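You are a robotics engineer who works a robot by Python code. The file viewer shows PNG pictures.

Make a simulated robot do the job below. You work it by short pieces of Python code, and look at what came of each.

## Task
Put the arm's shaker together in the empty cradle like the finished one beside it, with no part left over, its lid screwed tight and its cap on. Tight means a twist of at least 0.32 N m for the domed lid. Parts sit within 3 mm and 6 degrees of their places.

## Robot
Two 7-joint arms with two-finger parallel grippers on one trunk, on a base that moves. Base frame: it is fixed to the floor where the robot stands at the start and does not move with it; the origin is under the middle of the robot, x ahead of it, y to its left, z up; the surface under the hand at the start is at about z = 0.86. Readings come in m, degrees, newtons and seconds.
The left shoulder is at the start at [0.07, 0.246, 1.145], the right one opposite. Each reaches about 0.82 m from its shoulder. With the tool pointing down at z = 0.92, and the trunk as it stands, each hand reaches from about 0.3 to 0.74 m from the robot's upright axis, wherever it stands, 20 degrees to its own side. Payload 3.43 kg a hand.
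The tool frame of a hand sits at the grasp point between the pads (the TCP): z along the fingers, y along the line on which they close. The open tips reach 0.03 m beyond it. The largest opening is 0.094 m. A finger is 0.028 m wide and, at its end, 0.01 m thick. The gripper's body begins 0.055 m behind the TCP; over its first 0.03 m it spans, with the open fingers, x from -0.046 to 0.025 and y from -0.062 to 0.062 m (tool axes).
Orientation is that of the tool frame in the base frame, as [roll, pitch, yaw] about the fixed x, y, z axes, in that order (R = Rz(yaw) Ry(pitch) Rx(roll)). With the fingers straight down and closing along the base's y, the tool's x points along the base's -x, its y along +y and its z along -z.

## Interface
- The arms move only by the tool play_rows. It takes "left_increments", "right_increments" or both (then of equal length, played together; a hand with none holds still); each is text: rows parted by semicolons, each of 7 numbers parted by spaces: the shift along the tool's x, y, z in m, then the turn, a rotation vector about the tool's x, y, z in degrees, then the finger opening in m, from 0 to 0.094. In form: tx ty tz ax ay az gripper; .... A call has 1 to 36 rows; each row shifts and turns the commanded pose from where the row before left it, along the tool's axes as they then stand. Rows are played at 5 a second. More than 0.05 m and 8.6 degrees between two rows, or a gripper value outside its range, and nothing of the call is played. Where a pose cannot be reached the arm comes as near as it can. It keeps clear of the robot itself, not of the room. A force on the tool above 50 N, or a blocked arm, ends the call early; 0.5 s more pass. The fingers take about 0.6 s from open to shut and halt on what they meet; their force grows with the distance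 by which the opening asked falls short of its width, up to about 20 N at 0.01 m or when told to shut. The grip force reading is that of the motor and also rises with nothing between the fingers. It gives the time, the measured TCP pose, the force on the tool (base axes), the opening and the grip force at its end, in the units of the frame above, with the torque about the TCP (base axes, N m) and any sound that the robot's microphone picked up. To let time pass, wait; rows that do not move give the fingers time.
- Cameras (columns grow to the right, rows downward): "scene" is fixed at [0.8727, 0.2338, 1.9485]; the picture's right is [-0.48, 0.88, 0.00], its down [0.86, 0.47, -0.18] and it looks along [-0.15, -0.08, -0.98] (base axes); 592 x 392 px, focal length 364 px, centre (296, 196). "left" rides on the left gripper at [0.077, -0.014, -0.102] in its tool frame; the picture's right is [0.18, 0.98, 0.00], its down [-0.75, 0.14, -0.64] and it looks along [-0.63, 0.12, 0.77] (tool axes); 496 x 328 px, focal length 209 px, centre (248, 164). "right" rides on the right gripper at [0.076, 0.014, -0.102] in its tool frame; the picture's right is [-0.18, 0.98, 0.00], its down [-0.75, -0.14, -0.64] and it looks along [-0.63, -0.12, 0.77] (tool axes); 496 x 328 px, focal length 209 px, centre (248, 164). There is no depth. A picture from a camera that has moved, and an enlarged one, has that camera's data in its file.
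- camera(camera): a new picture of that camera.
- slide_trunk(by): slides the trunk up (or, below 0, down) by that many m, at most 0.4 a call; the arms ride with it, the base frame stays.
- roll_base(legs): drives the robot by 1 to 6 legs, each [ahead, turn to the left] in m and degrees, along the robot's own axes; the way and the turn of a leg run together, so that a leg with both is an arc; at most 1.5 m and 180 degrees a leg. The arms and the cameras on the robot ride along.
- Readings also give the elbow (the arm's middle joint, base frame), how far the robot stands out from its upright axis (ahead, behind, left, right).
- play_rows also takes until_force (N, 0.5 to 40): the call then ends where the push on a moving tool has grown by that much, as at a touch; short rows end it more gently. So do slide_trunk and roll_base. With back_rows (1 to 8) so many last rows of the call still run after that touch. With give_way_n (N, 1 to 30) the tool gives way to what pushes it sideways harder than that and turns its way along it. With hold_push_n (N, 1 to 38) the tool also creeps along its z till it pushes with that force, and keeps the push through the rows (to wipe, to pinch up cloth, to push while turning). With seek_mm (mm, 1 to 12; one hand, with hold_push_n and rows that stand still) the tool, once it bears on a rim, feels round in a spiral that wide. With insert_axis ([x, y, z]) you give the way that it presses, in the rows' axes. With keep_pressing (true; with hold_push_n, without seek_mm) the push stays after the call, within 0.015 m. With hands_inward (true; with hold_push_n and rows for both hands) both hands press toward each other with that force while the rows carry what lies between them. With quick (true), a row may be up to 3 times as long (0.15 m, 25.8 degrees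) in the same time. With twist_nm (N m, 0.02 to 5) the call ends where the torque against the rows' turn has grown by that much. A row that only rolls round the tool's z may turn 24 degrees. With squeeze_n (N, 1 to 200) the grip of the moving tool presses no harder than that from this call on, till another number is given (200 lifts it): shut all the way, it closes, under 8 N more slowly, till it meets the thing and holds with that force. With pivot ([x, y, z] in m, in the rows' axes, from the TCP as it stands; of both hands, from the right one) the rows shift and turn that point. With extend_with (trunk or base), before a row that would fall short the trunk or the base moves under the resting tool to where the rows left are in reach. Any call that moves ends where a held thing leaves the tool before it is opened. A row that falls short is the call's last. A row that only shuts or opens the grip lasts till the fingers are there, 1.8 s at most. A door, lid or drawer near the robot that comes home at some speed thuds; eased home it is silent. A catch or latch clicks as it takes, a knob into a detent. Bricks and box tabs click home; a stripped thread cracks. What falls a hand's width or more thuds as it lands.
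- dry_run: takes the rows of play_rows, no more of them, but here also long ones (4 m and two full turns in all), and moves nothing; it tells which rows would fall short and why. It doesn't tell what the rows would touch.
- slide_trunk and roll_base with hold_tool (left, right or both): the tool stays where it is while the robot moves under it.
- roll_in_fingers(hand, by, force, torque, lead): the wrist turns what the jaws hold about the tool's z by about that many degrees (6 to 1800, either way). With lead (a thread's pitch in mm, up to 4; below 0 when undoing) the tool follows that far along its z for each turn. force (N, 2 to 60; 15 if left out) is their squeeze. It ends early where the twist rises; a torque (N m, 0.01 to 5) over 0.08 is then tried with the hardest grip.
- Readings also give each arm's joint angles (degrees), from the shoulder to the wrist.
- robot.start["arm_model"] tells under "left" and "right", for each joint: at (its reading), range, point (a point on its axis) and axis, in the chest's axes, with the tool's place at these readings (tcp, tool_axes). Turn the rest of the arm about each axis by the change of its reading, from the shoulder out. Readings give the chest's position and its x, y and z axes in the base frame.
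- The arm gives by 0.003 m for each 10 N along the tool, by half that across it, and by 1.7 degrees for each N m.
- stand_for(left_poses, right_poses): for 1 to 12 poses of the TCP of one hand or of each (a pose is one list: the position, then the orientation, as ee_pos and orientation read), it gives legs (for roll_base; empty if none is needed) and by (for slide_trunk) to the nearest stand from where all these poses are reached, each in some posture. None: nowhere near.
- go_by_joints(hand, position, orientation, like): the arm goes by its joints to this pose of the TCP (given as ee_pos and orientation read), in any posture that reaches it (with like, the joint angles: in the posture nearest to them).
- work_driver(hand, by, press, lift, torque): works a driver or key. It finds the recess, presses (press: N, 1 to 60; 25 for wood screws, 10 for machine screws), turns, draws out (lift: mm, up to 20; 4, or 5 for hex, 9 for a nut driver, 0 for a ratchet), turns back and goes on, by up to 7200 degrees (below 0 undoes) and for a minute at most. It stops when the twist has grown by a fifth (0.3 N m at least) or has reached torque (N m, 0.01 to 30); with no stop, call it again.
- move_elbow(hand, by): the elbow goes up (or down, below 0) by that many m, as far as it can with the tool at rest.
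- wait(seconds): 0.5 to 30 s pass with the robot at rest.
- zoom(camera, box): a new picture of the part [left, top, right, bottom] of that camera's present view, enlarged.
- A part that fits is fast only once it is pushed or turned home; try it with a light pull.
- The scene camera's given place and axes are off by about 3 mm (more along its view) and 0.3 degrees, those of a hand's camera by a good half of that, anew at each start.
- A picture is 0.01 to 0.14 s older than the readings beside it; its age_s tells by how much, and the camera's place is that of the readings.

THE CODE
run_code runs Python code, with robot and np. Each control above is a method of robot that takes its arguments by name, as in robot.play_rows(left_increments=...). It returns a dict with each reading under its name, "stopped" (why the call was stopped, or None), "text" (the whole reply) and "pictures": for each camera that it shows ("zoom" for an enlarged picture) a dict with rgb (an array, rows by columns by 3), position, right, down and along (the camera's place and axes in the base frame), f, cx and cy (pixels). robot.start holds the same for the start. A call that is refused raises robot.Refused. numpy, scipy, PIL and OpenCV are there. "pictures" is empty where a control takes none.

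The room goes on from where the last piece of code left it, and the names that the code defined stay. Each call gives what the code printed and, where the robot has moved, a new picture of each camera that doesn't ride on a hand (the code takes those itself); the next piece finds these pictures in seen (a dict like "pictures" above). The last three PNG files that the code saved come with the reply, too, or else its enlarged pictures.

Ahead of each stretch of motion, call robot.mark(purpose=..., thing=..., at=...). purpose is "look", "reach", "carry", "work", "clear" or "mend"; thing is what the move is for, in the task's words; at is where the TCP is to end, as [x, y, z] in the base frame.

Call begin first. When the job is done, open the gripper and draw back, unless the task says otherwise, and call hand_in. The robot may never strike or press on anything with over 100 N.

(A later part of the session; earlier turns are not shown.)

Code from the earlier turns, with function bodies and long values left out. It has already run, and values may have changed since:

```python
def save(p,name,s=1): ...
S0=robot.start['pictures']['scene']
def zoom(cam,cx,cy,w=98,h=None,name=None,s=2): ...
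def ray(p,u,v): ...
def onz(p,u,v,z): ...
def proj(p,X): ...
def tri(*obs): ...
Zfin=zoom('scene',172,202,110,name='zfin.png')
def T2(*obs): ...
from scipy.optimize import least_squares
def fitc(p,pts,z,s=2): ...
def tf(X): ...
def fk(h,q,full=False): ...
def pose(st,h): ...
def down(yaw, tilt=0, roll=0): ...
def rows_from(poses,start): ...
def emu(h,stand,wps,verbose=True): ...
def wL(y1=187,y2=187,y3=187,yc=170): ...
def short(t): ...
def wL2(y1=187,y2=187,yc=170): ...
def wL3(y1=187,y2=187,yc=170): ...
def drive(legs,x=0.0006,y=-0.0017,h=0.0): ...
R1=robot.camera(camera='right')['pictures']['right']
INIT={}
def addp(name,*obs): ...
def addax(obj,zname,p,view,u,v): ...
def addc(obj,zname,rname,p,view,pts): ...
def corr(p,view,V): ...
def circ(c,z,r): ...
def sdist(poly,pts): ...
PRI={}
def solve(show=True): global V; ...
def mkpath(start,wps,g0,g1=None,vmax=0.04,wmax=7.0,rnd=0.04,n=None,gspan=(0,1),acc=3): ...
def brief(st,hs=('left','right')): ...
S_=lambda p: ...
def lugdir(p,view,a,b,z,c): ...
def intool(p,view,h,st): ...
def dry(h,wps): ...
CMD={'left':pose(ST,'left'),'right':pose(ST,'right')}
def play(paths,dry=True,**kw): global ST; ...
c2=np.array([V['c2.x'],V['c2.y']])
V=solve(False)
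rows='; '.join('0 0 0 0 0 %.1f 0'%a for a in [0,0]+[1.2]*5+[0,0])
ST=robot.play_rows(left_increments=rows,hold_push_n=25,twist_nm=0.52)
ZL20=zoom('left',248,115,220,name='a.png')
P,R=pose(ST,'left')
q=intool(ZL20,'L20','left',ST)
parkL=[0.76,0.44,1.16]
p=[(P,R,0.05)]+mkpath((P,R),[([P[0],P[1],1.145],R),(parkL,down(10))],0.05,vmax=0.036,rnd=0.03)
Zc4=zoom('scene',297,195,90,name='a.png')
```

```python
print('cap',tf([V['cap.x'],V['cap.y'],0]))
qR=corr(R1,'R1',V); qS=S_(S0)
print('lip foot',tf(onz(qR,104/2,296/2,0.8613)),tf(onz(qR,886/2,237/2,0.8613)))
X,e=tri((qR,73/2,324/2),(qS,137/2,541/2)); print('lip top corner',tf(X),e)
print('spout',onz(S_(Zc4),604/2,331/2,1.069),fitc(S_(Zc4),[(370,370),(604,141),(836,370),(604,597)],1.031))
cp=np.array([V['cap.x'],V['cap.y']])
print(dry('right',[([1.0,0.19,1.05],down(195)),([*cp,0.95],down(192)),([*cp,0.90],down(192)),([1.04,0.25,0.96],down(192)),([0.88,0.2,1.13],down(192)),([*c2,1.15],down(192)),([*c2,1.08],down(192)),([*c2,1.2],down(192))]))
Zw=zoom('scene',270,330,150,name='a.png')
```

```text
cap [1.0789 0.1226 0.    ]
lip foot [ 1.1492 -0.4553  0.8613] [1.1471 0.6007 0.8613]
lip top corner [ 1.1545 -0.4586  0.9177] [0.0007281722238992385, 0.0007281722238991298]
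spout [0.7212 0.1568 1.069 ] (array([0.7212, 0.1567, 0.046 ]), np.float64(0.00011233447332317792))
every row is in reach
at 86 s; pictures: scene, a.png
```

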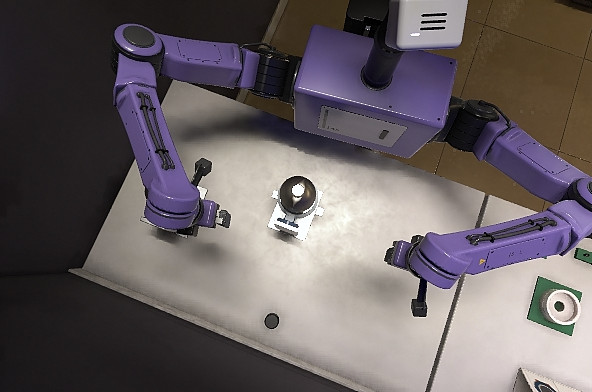

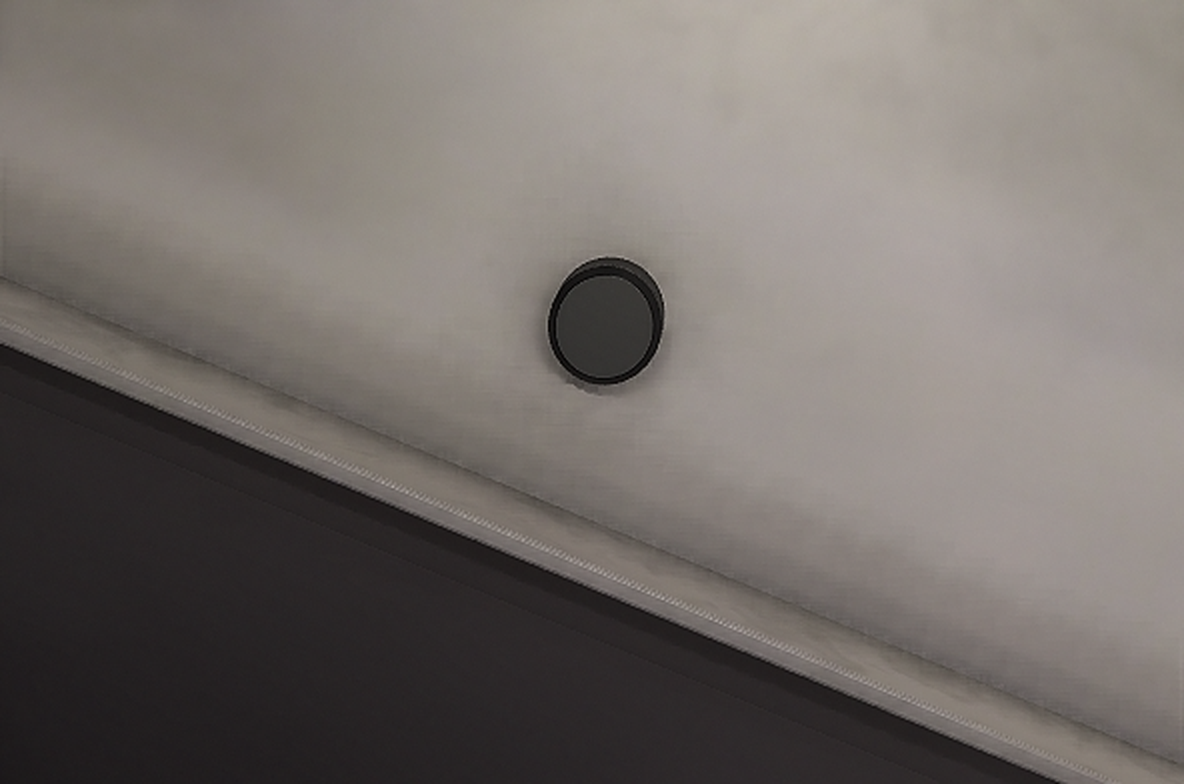

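```python
P,R=pose(ST,'right'); CMD['right']=(P,down(200))
robot.mark(purpose='reach',thing='cap',at=[*cp,0.901])
p=mkpath(CMD['right'],[([1.035,0.235,1.01],down(191)),([cp[0]-0.001,cp[1],0.97],down(190)),([cp[0]-0.001,cp[1],0.942],down(190))],0.094,0.062,vmax=0.034,rnd=0.03)
print(len(p))
play({'right':p})
R7=robot.camera(camera='right')['pictures']['right']; save(R7,'a.png',2)
u,v=proj(R7,[*cp,0.88]); ZR7=zoom('right',u,v+10,150,name='b.png')
```

```text
15
stopped: None t 89.5
right [1.0542, 0.2548, 0.9411] [179.9, 0.1, -170.0] F [-0.4, -0.1, 0.1] M [-0.03, 0.0, -0.02] open 0.0618 grip 0.0 q [100.1, 2.1, 58.4, 38.6, -30.2, -95.1, 62.4] elb [0.7954, 0.0412, 1.1789]
right joints allow a turn about the tool's z of: [120.0, -240.0] | chest position: [0.3948, 0.1884, 1.1427]
at 89 s; pictures: scene, a.png, b.png
```

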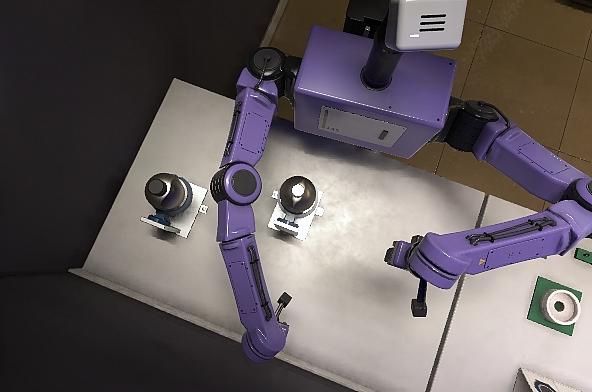

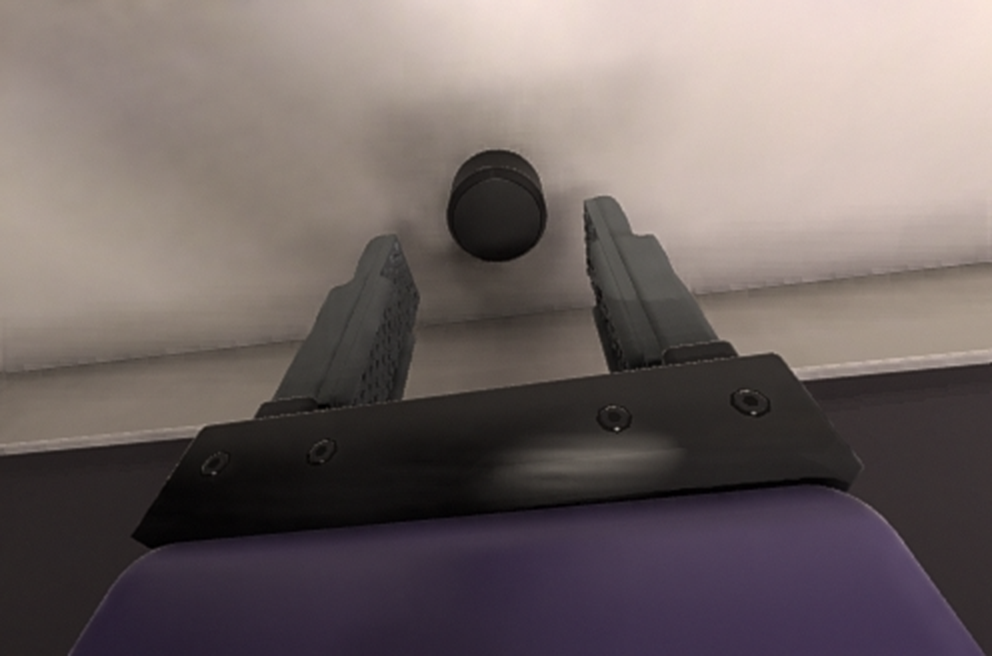

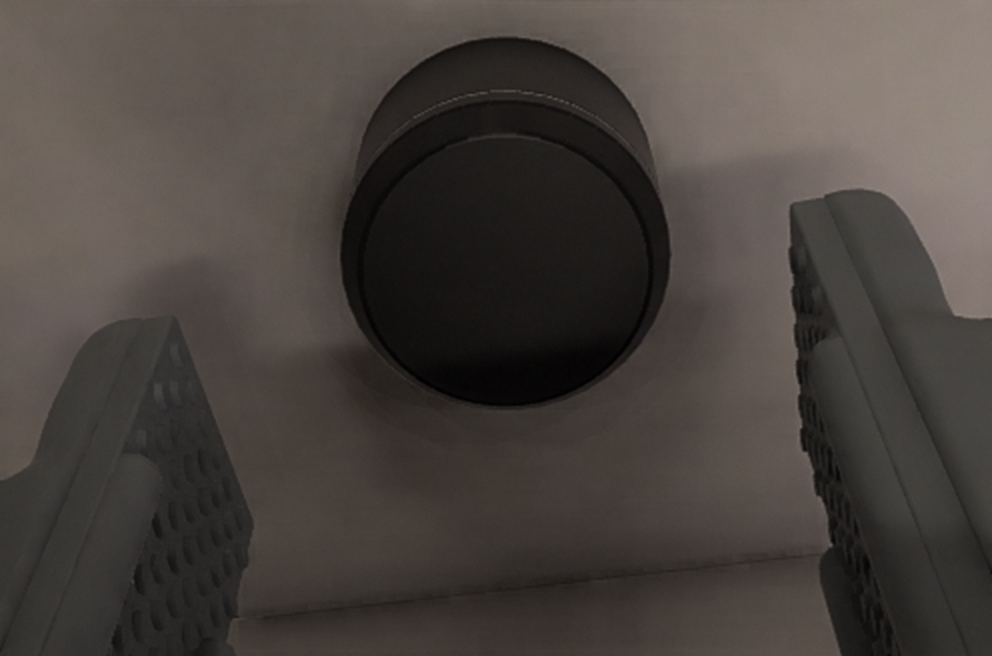

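```python
addc('cap','cap.zt','cap.rt',ZR7,'R7',[(361,272),(650,270),(503,135),(505,404)])
addc('cap','table','cap.r',ZR7,'R7',[(505,37),(410,76),(600,76)])
V=solve(False); print({k:round(V[k],4) for k in V if k.startswith(('cap','table','camR'))})
P,R=pose(ST,'right'); cp=np.array([V['cap.x'],V['cap.y']])
q=intool(ZR7,'R7','right',ST)
print('cap in tool',fitc(q,[(361,272),(650,270),(503,135),(505,404)],P[2]-V['cap.zt']))
for uv in [(175,317),(253,528),(790,204)]: print(onz(q,uv[0]/2,uv[1]/2,0.029))
CMD['right']=(P,down(190))
assert np.linalg.norm(cp-P[:2])<0.004
robot.mark(purpose='reach',thing='cap',at=[*cp,0.900])
p=mkpath(CMD['right'],[([*cp,0.900],down(190))],0.062,0.054,vmax=0.012)
p+=[(p[-1][0],p[-1][1],0.0)]
play({'right':p})
ZR8=zoom('right',248,125,170,name='a.png')
```

```text
{'table': np.float64(0.8611), 'cap.x': np.float64(1.0554), 'cap.y': np.float64(0.2554), 'cap.zt': np.float64(0.8876), 'cap.rt': np.float64(0.0179), 'cap.r': np.float64(0.0203), 'camR0': np.float64(-0.0006), 'camR1': np.float64(0.0002), 'camR2': np.float64(0.0033), 'camR3': np.float64(-0.0005), 'camR4': np.float64(-0.001), 'camR5': np.float64(0.0021)}
cap in tool (array([-0.0012,  0.0003,  0.0178]), np.float64(9.682869105756553e-06))
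[ 0.0127 -0.0329  0.029 ]
[-0.0154 -0.0331  0.029 ]
[0.0132 0.0321 0.029 ]
stopped: None t 91.8
right [1.0568, 0.2555, 0.9015] [-179.8, 0.1, -170.2] F [-0.4, -0.1, -0.4] M [0.01, 0.0, -0.01] open 0.04 grip 20.0 q [95.7, 0.0, 56.4, 34.6, -31.4, -91.4, 59.6] elb [0.7958, 0.0534, 1.1542]
right joints allow a turn about the tool's z of: [120.0, -240.0] | chest position: [0.3946, 0.1884, 1.1427]
at 92 s; pictures: scene, a.png
```

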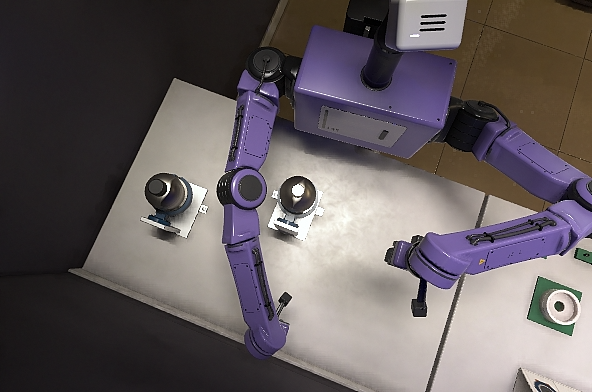

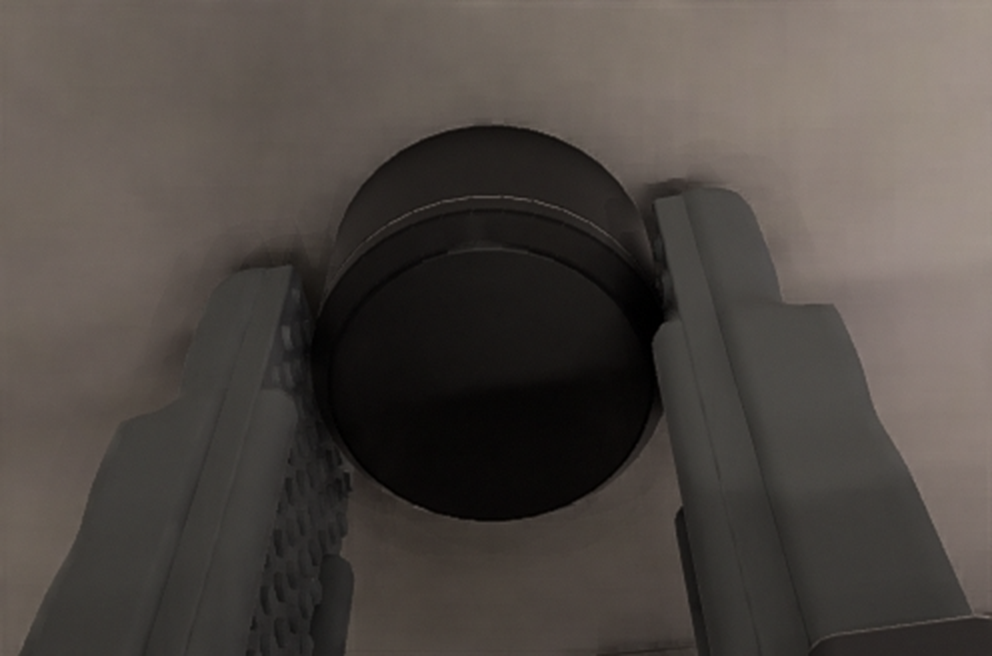

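```python
P,R=pose(ST,'right'); zc_grasp=P[2]; CMD['right']=(P,down(190))
sp=np.array([0.7212,0.1568])
robot.mark(purpose='carry',thing='cap',at=[*sp,1.09])
p=mkpath(CMD['right'],[([1.048,0.253,0.96],down(190)),([0.88,0.20,1.15],down(190)),([*sp,1.17],down(190)),([*sp,1.148],down(190))],0.0,vmax=0.036,rnd=0.05)
print(len(p)); print(np.array([q[0] for q in p]))
play({'right':p})
R9=robot.camera(camera='right')['pictures']['right']; save(R9,'a.png',2)
ZR9=zoom('right',248,105,170,name='b.png')
```

```text
17
[[1.0556 0.2552 0.9096]
 [1.0526 0.2543 0.9293]
 [1.0441 0.2517 0.9586]
 [1.0249 0.2457 0.9862]
 [1.0021 0.2385 1.0119]
 [0.9793 0.2313 1.0377]
 [0.9565 0.2241 1.0635]
 [0.9337 0.2169 1.0893]
 [0.9109 0.2098 1.115 ]
 [0.886  0.2022 1.1365]
 [0.8572 0.1939 1.1504]
 [0.8247 0.185  1.157 ]
 [0.791  0.1758 1.1612]
 [0.7574 0.1666 1.1654]
 [0.7276 0.1585 1.1687]
 [0.7212 0.1568 1.1562]
 [0.7212 0.1568 1.148 ]]
stopped: None t 95.7
right [0.7207, 0.1565, 1.1476] [-179.8, 0.1, -170.2] F [0.2, -0.3, -0.7] M [-0.03, -0.01, 0.01] open 0.0403 grip 19.7 q [153.7, 40.9, 66.1, 125.8, -9.0, -101.3, 106.3] elb [0.6679, -0.1757, 1.3497]
right joints allow a turn about the tool's z of: [80.0, -340.0] | chest position: [0.396, 0.1875, 1.1425]
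at 96 s; pictures: scene, a.png, b.png
```

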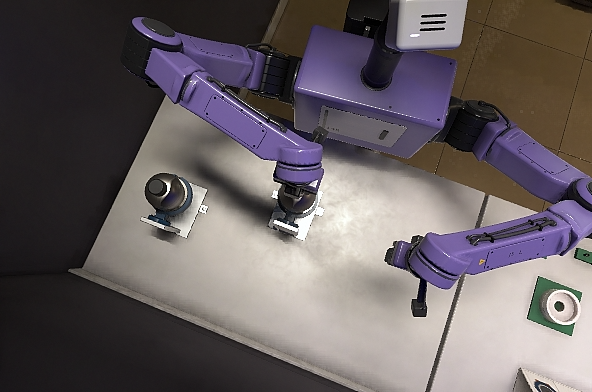

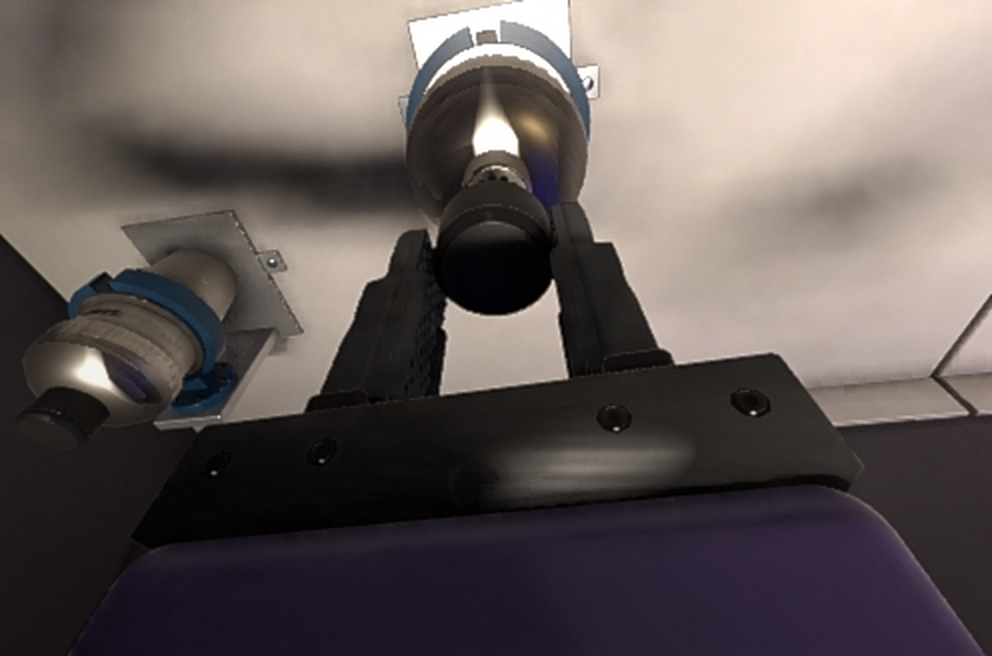

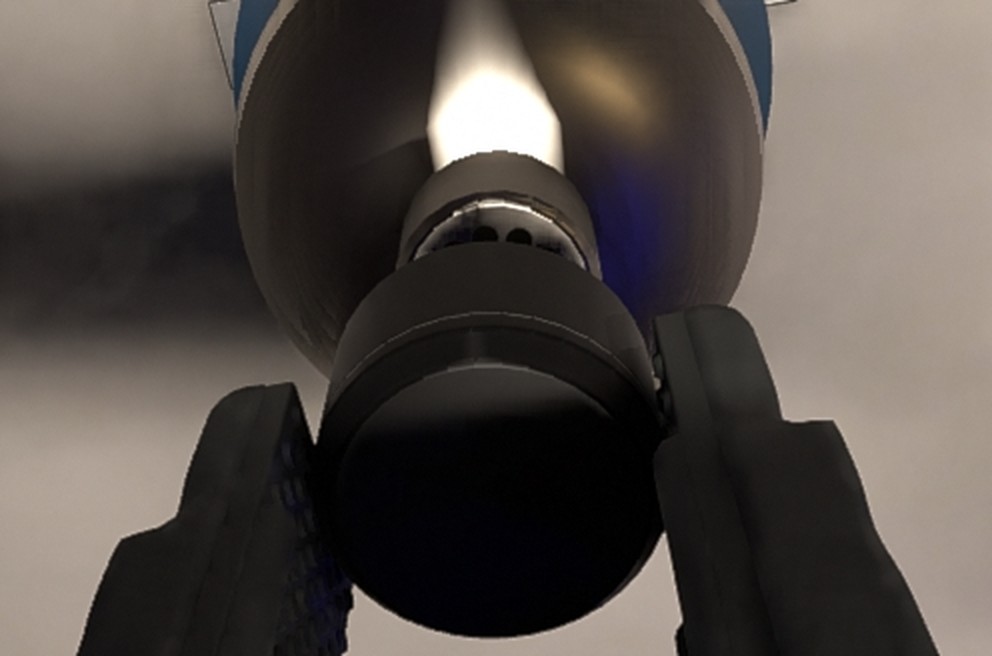

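```python
ZR9b=zoom('right',248,62,150,name='a.png')
ZR9f=zoom('right',70,175,170,name='b.png')
```

```text
at 96 s; pictures: a.png, b.png
```

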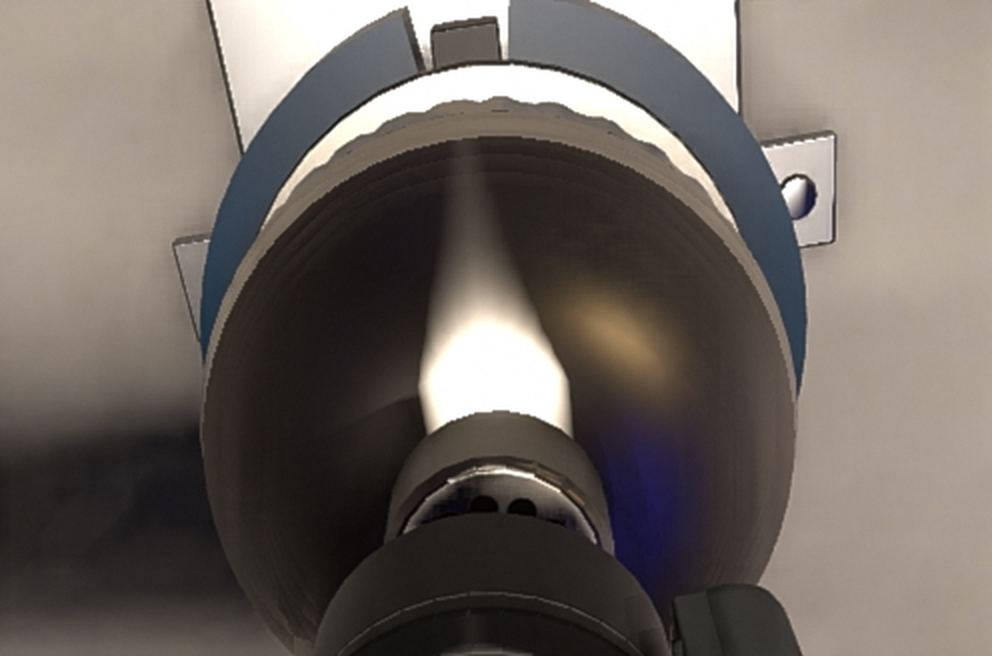

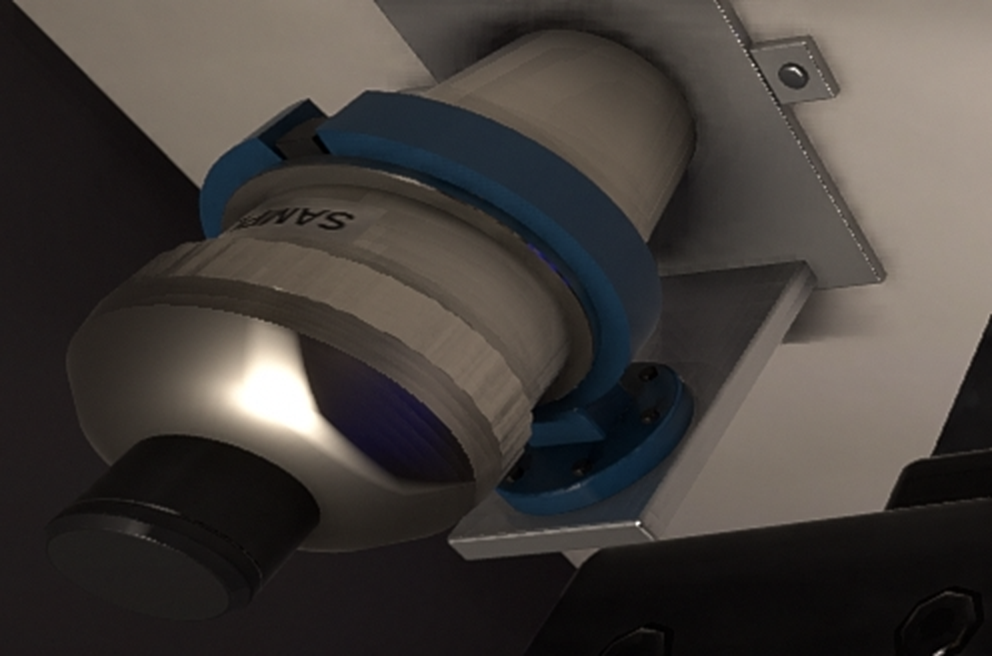

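```python
INIT.update({'l2.x':0.721,'l2.y':0.157,'l2.zsk':1.031,'l2.zn':1.049,'l2.zt':1.069})
addc('l2','l2.zsk','lid.rsk',ZR9b,'R9',[(492,138),(202,430),(796,430),(300,216),(690,213),(250,595),(765,570)])
addc('l2','l2.zsk','lid.rsk',Zc4,'S',[(370,370),(604,141),(836,370),(604,597)])
addc('l2','l2.zn','lid.rn',ZR9b,'R9',[(498,411),(427,436),(572,438)])
addax('l2','l2.zt',Zc4,'S',604,331)
PRI['l2.zt']=(1.069,0.001)
addc('ring','ring.z','ring.ro',ZR9b,'R9',[(202,320),(807,310),(243,155),(762,148)])
addp('p_screw',(ZR9b,'R9',797,196)); addp('p_fs',(ZR9f,'R9',793,75)); addp('p_fu',(ZR9f,'R9',640,526)); addp('p_fso',(ZR9f,'R9',316,131))
addc('fin','fin.zc','cap.rt',ZR9f,'R9',[(48,555),(140,536),(228,597),(185,619)])
addc('fin','fin.zcb','cap.r',ZR9f,'R9',[(175,435),(319,515),(260,455)])
addc('fin','fin.zsk','lid.rsk',ZR9f,'R9',[(160,305),(297,333),(474,480)])
V=solve(False); print({k:round(V[k],4) for k in V if k.startswith(('l2','fin','ring','lid','cap','table'))})
P,R=pose(ST,'right'); dz=P[2]-zc_grasp
q=corr(ZR9,'R9',V)
print('cap top',fitc(q,[(332,490),(657,490),(490,363),(495,637)],V['cap.zt']+dz))
print('cap bottom',fitc(q,[(497,241),(400,268),(600,275),(345,335)],V['table']+dz))
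print('neck',fitc(q,[(498,151),(435,172),(563,174)],V['l2.zn']))
q8=intool(ZR8,'R8','right',{'right_ee_pos':[1.0568,0.2555,0.9015],'right_orientation':[-179.8,0.1,-170.2]})
print(P, V['l2.x'],V['l2.y'])
```

```text
{'lid.x': np.float64(0.6745), 'lid.y': np.float64(0.3947), 'lid.ztop': np.float64(0.9229), 'lid.zsk': np.float64(0.8848), 'lid.rsk': np.float64(0.0459), 'lid.rb': np.float64(0.0474), 'table': np.float64(0.8611), 'cap.x': np.float64(1.0551), 'cap.y': np.float64(0.2553), 'cap.zt': np.float64(0.8875), 'cap.rt': np.float64(0.0178), 'cap.r': np.float64(0.0203), 'ring.x': np.float64(0.721), 'ring.y': np.float64(0.1577), 'ring.z': np.float64(0.9724), 'ring.ro': np.float64(0.057), 'ring.ri': np.float64(0.0446), 'lid.zn': np.float64(0.9028), 'lid.rn': np.float64(0.0157), 'fin.x': np.float64(0.8815), 'fin.y': np.float64(-0.1548), 'fin.zc': np.float64(1.0767), 'fin.zcb': np.float64(1.0502), 'fin.zsk': np.float64(1.0321), 'fin.zb': np.float64(1.0086), 'l2.x': np.float64(0.7211), 'l2.y': np.float64(0.157), 'l2.zsk': np.float64(1.0318), 'l2.zn': np.float64(1.0488), 'l2.zt': np.float64(1.0692)}
cap top (array([0.7181, 0.1569, 0.0178]), np.float64(0.00014584084183336815))
cap bottom (array([0.7184, 0.1569, 0.0205]), np.float64(8.083872385161381e-05))
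neck (array([0.7227, 0.1569, 0.0171]), np.float64(5.181592897807175e-10))
[0.7207 0.1565 1.1476] 0.7211437655595129 0.1569628972057033
at 96 s; pictures: none, as the robot has not moved
```

```python
P,R=pose(ST,'right'); Rn=down(190); CMD['right']=(P,Rn)
t=P[:2]+[0.0027,0.0001]
robot.mark(purpose='carry',thing='cap',at=[*t,1.09])
zs=np.r_[np.arange(P[2]-0.005,1.112,-0.005),np.arange(1.111,1.086,-0.003)]
p=[(np.array([*(P[:2]+(t-P[:2])*min(1,(i+1)/3)),z]),Rn,0.0) for i,z in enumerate(zs)]
play({'right':p},until_force=4)
ZR10=zoom('right',248,105,170,name='a.png')
```

```text
stopped: stopped in row 12 (right hand): the force on the tool changed by as much as was asked; the commanded pose now lies on the row's line, as far along as the tool got t 98.5
right [0.7229, 0.1574, 1.1077] [-179.8, 0.1, -170.2] F [0.8, -0.6, 0.1] M [0.01, 0.0, 0.0] open 0.0403 grip 19.8 q [149.6, 41.3, 64.6, 129.8, -17.0, -95.0, 105.8] elb [0.6817, -0.173, 1.341]
right joints allow a turn about the tool's z of: [80.0, -340.0] | chest position: [0.3948, 0.1878, 1.1433] | stopped in row 12 (right hand): the force on the tool changed by as much as was asked; the commanded pose now lies on the row's line, as far along as the tool got
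at 98 s; pictures: scene, a.png
```

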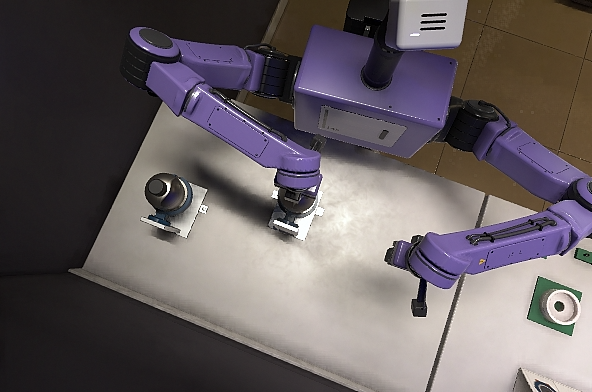

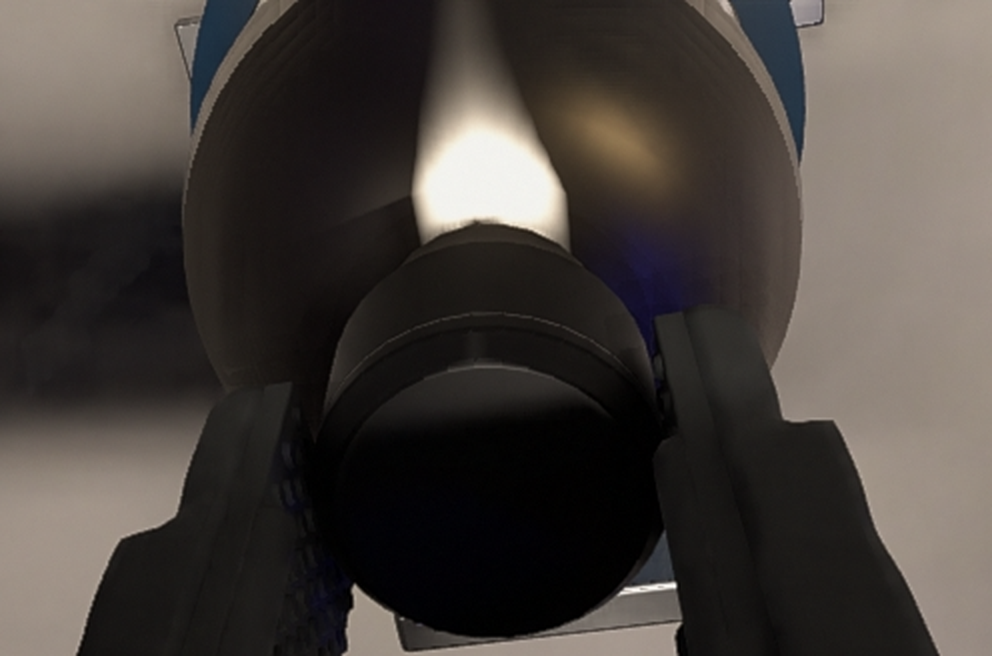

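```python
P,R=pose(ST,'right'); dz=P[2]-zc_grasp
q=corr(ZR10,'R10',V)
print('cap top',fitc(q,[(332,490),(657,490),(490,363),(495,637)],V['cap.zt']+dz))
print('cap bottom',fitc(q,[(497,241),(400,268),(600,275),(345,335)],V['table']+dz))
print('skirt',fitc(q,[(183,215),(802,215),(222,385),(770,365),(272,0),(708,0)],V['l2.zsk']))
X=onz(q,490/2,222/2,V['l2.zn']); print('neck near edge',X,np.linalg.norm(X[:2]-[0.7211,0.157]))
ZR10b=zoom('right',248,62,170,name='a.png')
```

```text
cap top (array([0.7206, 0.1563, 0.018 ]), np.float64(0.0001508150766689441))
cap bottom (array([0.7207, 0.1563, 0.0207]), np.float64(8.391266180537288e-05))
skirt (array([0.7184, 0.1556, 0.0462]), np.float64(0.000622916663518415))
neck near edge [0.7045 0.1558 1.0488] 0.016675692805353658
at 98 s; pictures: a.png
```

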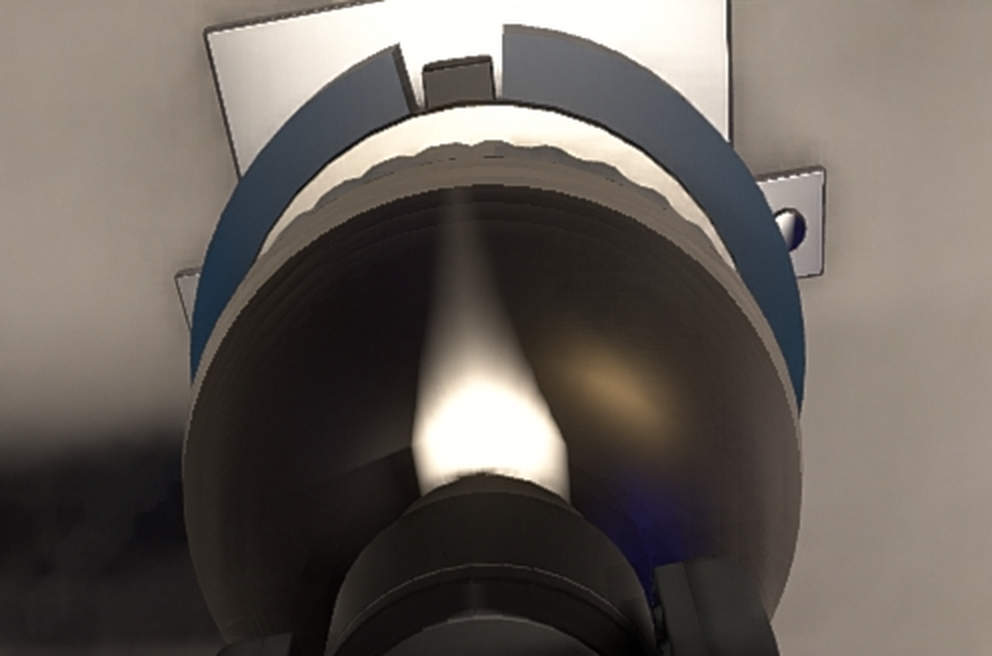

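```python
import cv2
def snap(p,c,z,r,angs,w=4,s=1):
    # snap a projected circle to the strongest nearby edge
    g=cv2.GaussianBlur(p['rgb'].astype(np.float32).mean(2),(0,0),0.8); out=[]
    from scipy.ndimage import map_coordinates
    for a in np.radians(angs):
        X=np.array([c[0]+r*np.cos(a),c[1]+r*np.sin(a),z]); u=proj(p,X)
        tg=proj(p,X+1e-4*np.array([-np.sin(a),np.cos(a),0]))-u; n=np.array([tg[1],-tg[0]])/np.linalg.norm(tg)
        ts=np.arange(-w,w+0.01,0.1); pts=u+ts[:,None]*n
        if pts.min()<1 or pts[:,0].max()>g.shape[1]-2 or pts[:,1].max()>g.shape[0]-2: continue
        v=map_coordinates(g,[pts[:,1]-0.5,pts[:,0]-0.5],order=3); d=np.abs(np.gradient(v)); out.append(pts[np.argmax(d)]*2)
    return out
for nm,pp,vw in (('R10',ZR10b,'R10'),('R9',ZR9b,'R9')):
    q=corr(pp,vw,V)
    for z in (1.031,1.0318):
        c=[0.7205,0.1565]
        pts=snap(q,c,z,0.0459,np.arange(135,246,5),w=3.5); f=fitc(q,pts,z); 
        Pz=np.array([onz(q,u/2,v/2,z)[:2] for u,v in pts]); r=least_squares(lambda c:np.linalg.norm(Pz-c,axis=1)-0.0459,c,loss='soft_l1',f_scale=0.0002)
        print(nm,z,f,r.x,np.abs(r.fun).max())
q=corr(ZR10b,'R10',V); print(fitc(q,[(183,465),(802,465),(488,185),(222,636),(770,615)],1.0318))
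```

```text
R10 1.031 (array([0.7205, 0.1557, 0.0461]), np.float64(8.126850660025026e-05)) [0.7203 0.1557] 0.000117345800608612
R10 1.0318 (array([0.7201, 0.1557, 0.0459]), np.float64(8.713917113789549e-05)) [0.7202 0.1557] 8.852155605507117e-05
R9 1.031 (array([0.7213, 0.157 , 0.0461]), np.float64(0.00012512587880721127)) [0.7211 0.1569] 0.00010966246236956967
R9 1.0318 (array([0.721 , 0.157 , 0.0459]), np.float64(0.0001274915554316594)) [0.721 0.157] 0.00012922213838946484
(array([0.72  , 0.1556, 0.0459]), np.float64(0.0003759075079985616))
at 98 s; pictures: none, as the robot has not moved
```

```python
P,R=pose(ST,'right'); Rn=down(190); CMD['right']=(P,Rn)
t=P[:2]+[-0.0004,-0.0006]
robot.mark(purpose='work',thing='cap',at=[*t,1.09])
zs=np.arange(P[2]-0.002,1.0825,-0.0025)
p=[(np.array([*t,z]),Rn,0.0) for i,z in enumerate(zs)]
play({'right':p},until_force=18)
ZR11=zoom('right',248,105,170,name='a.png')
```

```text
stopped: None t 101.0
right [0.7229, 0.1572, 1.0899] [-180.0, 0.3, -170.3] F [-0.5, 0.4, 15.8] M [-0.03, 0.03, -0.04] open 0.0406 grip 19.7 q [148.3, 41.3, 63.2, 131.8, -21.0, -91.5, 105.5] elb [0.6893, -0.1744, 1.3353]
right joints allow a turn about the tool's z of: [90.0, -340.0] | chest position: [0.3938, 0.1889, 1.1446] | heard: snap
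at 101 s; pictures: scene, a.png
```

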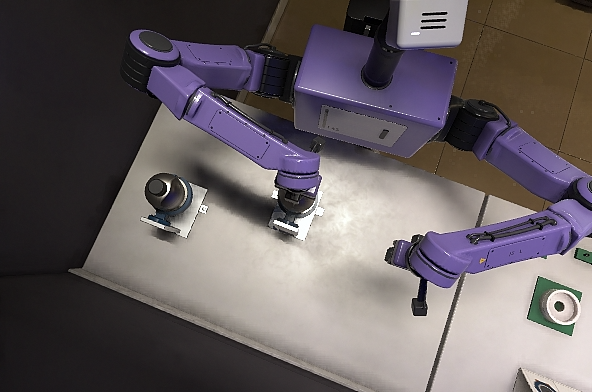

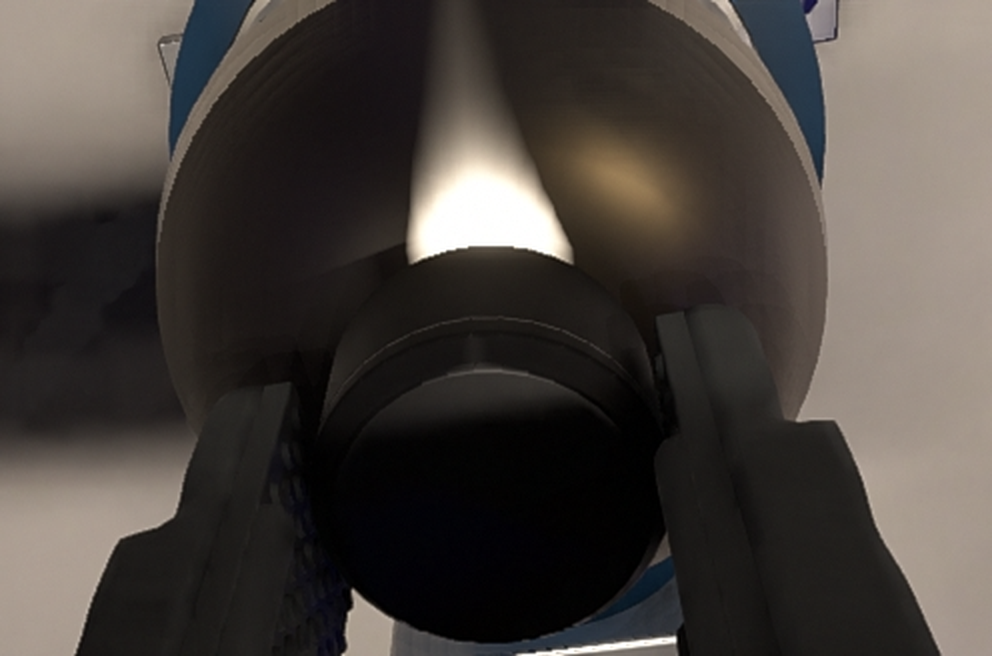

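```python
P,R=CMD['right']; print(P)
robot.mark(purpose='work',thing='cap',at=[P[0],P[1],1.0915])
p=[(np.array([P[0],P[1],z]),R,0.0) for z in (1.087,1.090,1.0918,1.0918,1.0918)]
play({'right':p},dry=False)
ZR12=zoom('right',248,105,170,name='a.png')
```

```text
[0.7225 0.1568 1.0832]
stopped: None t 102.2
right [0.723, 0.1571, 1.0922] [179.8, 0.1, -170.1] F [0.4, 0.5, -3.7] M [0.16, 0.0, 0.0] open 0.0403 grip 20.2 q [148.7, 41.5, 63.2, 131.9, -20.3, -91.7, 105.3] elb [0.6887, -0.1728, 1.3396]
left_mean force: [0.25, 0.0, 0.4] | right_mean force: [-0.11, 1.36, -3.55] | right joints allow a turn about the tool's z of: [80.0, -340.0] | chest position: [0.3956, 0.1895, 1.145]
at 102 s; pictures: scene, a.png
```

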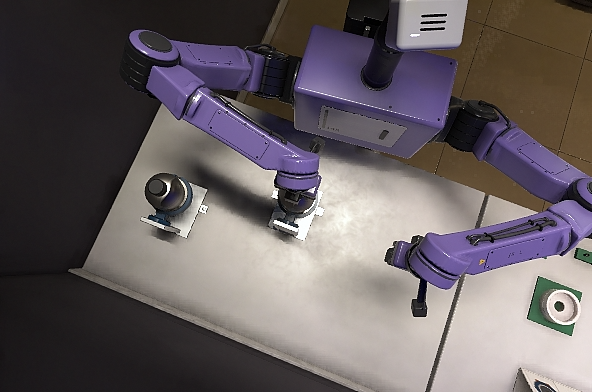

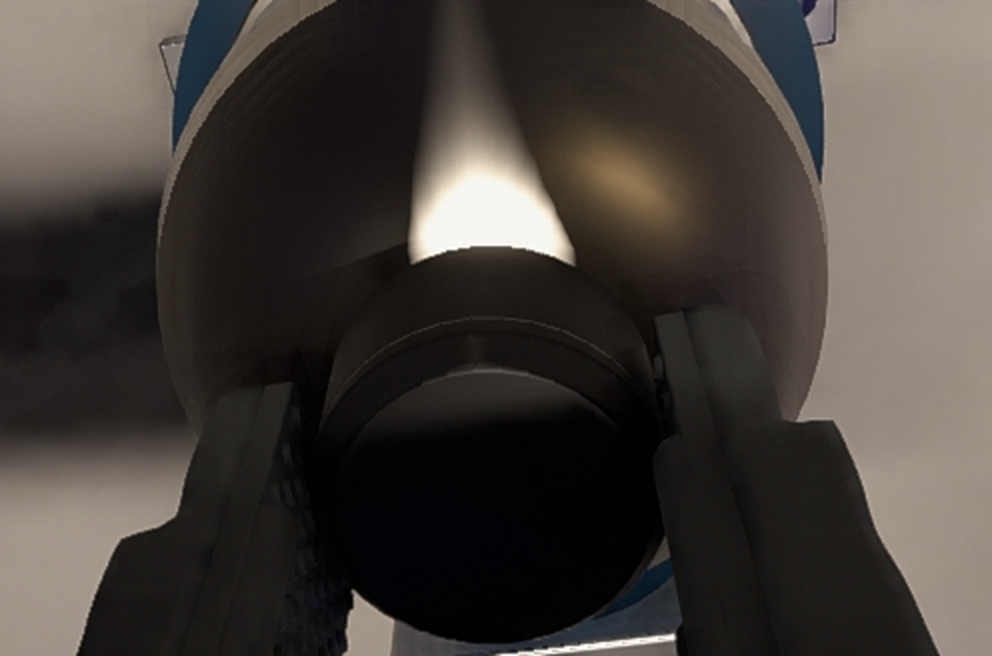

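```python
P,R=CMD['right']
robot.mark(purpose='work',thing='cap',at=[P[0],P[1],1.0895])
P1=np.array([P[0],P[1],1.0885])
play({'right':[(P1,R,0.0),(P1,R,0.0)]},dry=False)
```

```text
stopped: None t 102.6
right [0.7231, 0.1572, 1.0902] [179.9, 0.1, -170.2] F [-0.9, 1.6, 0.0] M [0.1, 0.0, -0.01] open 0.0403 grip 19.7 q [148.6, 41.4, 63.0, 131.9, -20.7, -91.4, 105.2] elb [0.6863, -0.1717, 1.3375]
right joints allow a turn about the tool's z of: [80.0, -340.0] | chest position: [0.3952, 0.1896, 1.1451]
at 103 s; pictures: scene
```

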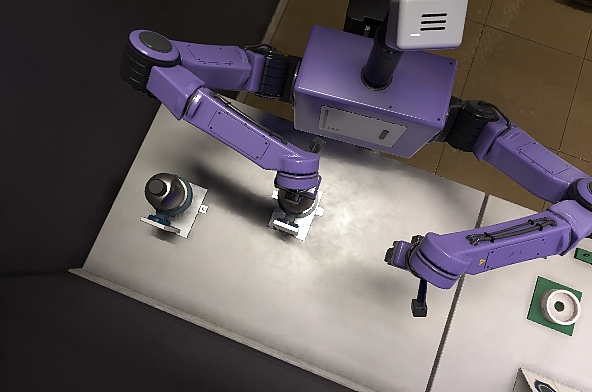

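```python
P,R=CMD['right']; end=[0.85,0.02,1.21]
robot.mark(purpose='clear',thing='cap',at=end)
p=[(P,R,0.062)]+mkpath((P,R),[([P[0],P[1],1.175],R)],0.062,0.08,vmax=0.03)
play({'right':p})
R13=robot.camera(camera='right')['pictures']['right']
ZR13=zoom('right',248,72,190,name='a.png')
p=mkpath(CMD['right'],[(end,down(195))],0.08,vmax=0.036)
play({'right':p})
Zc5=zoom('scene',297,195,90,name='b.png')
Zall=zoom('scene',270,240,340,name='c.png')
```

```text
stopped: None t 104.7
right [0.7223, 0.1566, 1.1762] [179.7, 0.3, -170.1] F [0.4, -0.1, 1.3] M [0.02, 0.0, 0.0] open 0.0801 grip 0.1 q [154.8, 40.8, 68.0, 122.2, -4.7, -106.3, 107.4] elb [0.6648, -0.1751, 1.3535]
right joints allow a turn about the tool's z of: [70.0, -340.0] | chest position: [0.3956, 0.1891, 1.1453]
stopped: None t 106.7
right [0.8486, 0.0209, 1.2098] [-179.9, 0.0, -165.3] F [0.0, 0.0, -0.4] M [-0.02, -0.03, -0.01] open 0.0801 grip 0.1 q [154.0, 56.8, 58.4, 106.5, -4.0, -132.4, 92.0] elb [0.6617, -0.2352, 1.2968]
right joints allow a turn about the tool's z of: [90.0, -290.0] | chest position: [0.3954, 0.1891, 1.1447]
at 107 s; pictures: scene, a.png, b.png, c.png
```

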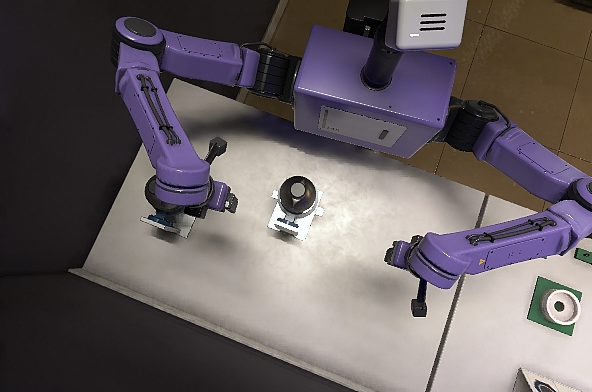

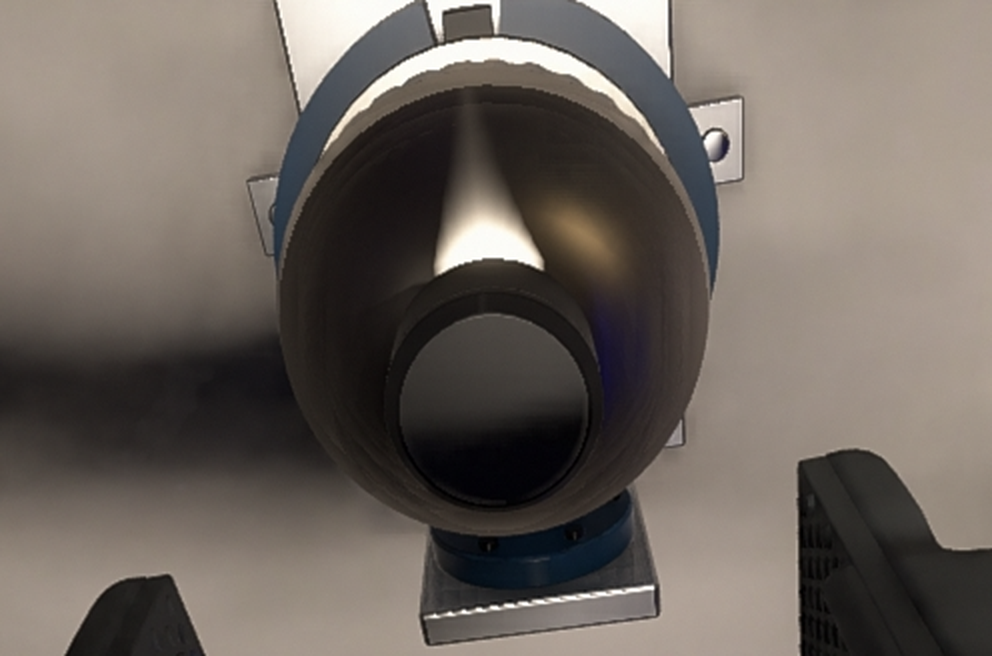

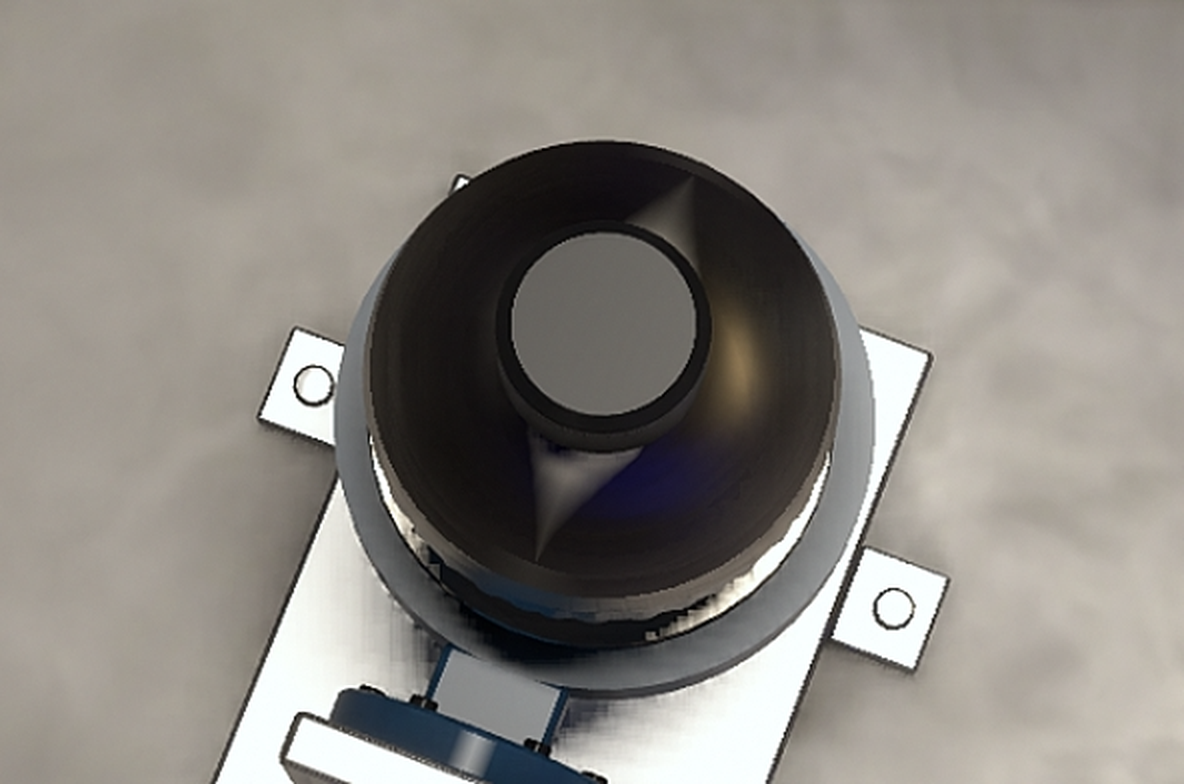

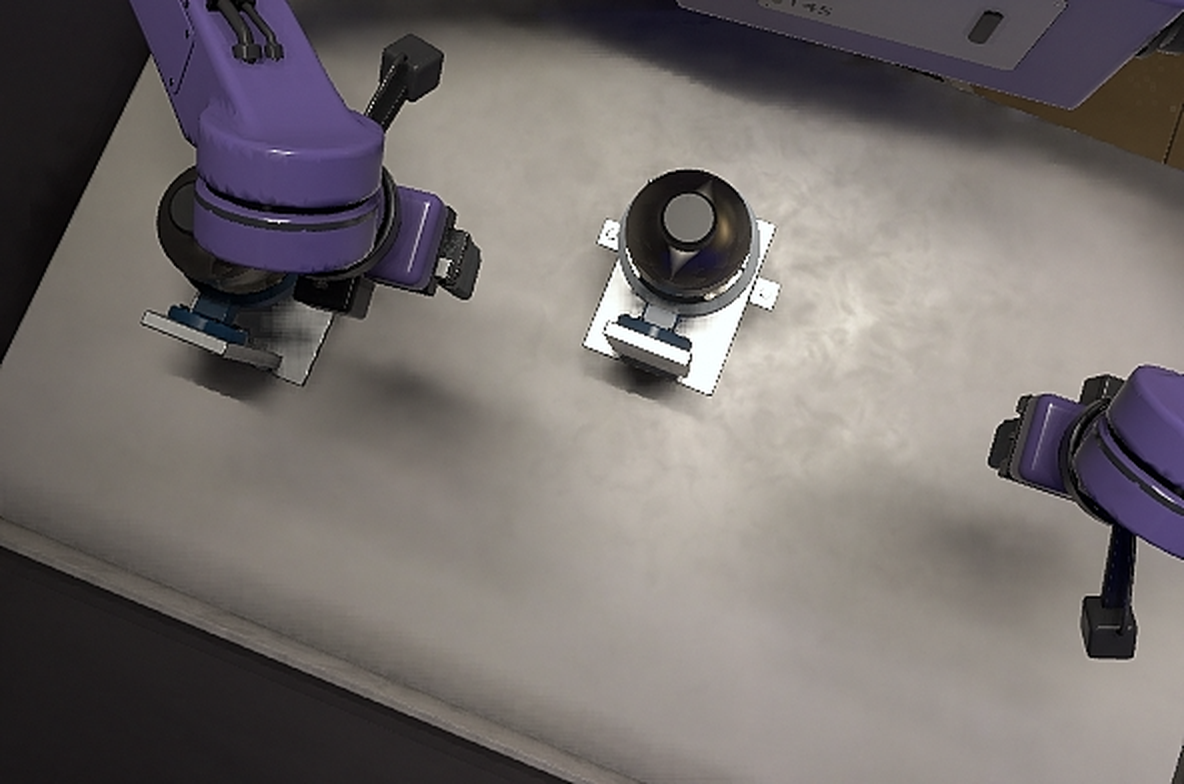

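```python
INIT.update({'e.x':0.721,'e.y':0.157,'e.zc':1.077,'e.zsk':1.032})
addc('e','e.zc','cap.rt',Zc5,'S',[(512,323),(604,232),(696,323),(604,415)])
addc('e','e.zc','cap.rt',ZR13,'R13',[(400,410),(588,408),(492,314),(495,502)])
addc('e','e.zsk','lid.rsk',Zc5,'S',[(370,370),(604,140),(836,370),(604,597)])
addc('e','e.zsk','lid.rsk',ZR13,'R13',[(279,300),(709,300),(487,85),(495,535)])
addc('ring','ring.z','ring.ro',ZR13,'R13',[(274,225),(719,225),(302,115),(672,85)])
addp('p_screw',(ZR13,'R13',714,145))
V=solve(False); print({k:round(float(V[k]),4) for k in V if k.startswith(('e.','fin','ring'))})
Zf2=zoom('scene',172,202,110)
print('sample region change (upright, plate):',np.abs(Zf2['rgb'][270:340,125:260].astype(int)-Zfin['rgb'][270:340,125:260]).mean())
```

```text
{'ring.x': 0.721, 'ring.y': 0.1577, 'ring.z': 0.9724, 'ring.ro': 0.057, 'ring.ri': 0.0446, 'fin.x': 0.8816, 'fin.y': -0.1548, 'fin.zc': 1.0767, 'fin.zcb': 1.0502, 'fin.zsk': 1.0321, 'fin.zb': 1.0086, 'e.x': 0.7209, 'e.y': 0.1568, 'e.zc': 1.0753, 'e.zsk': 1.0317}
sample region change (upright, plate): 10.579506172839507
at 107 s; pictures: 352_zoom.png
```

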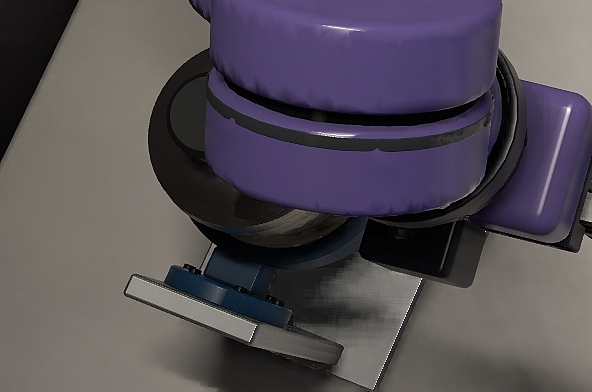

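Request:
hand_in()

```text
Handed in.
```

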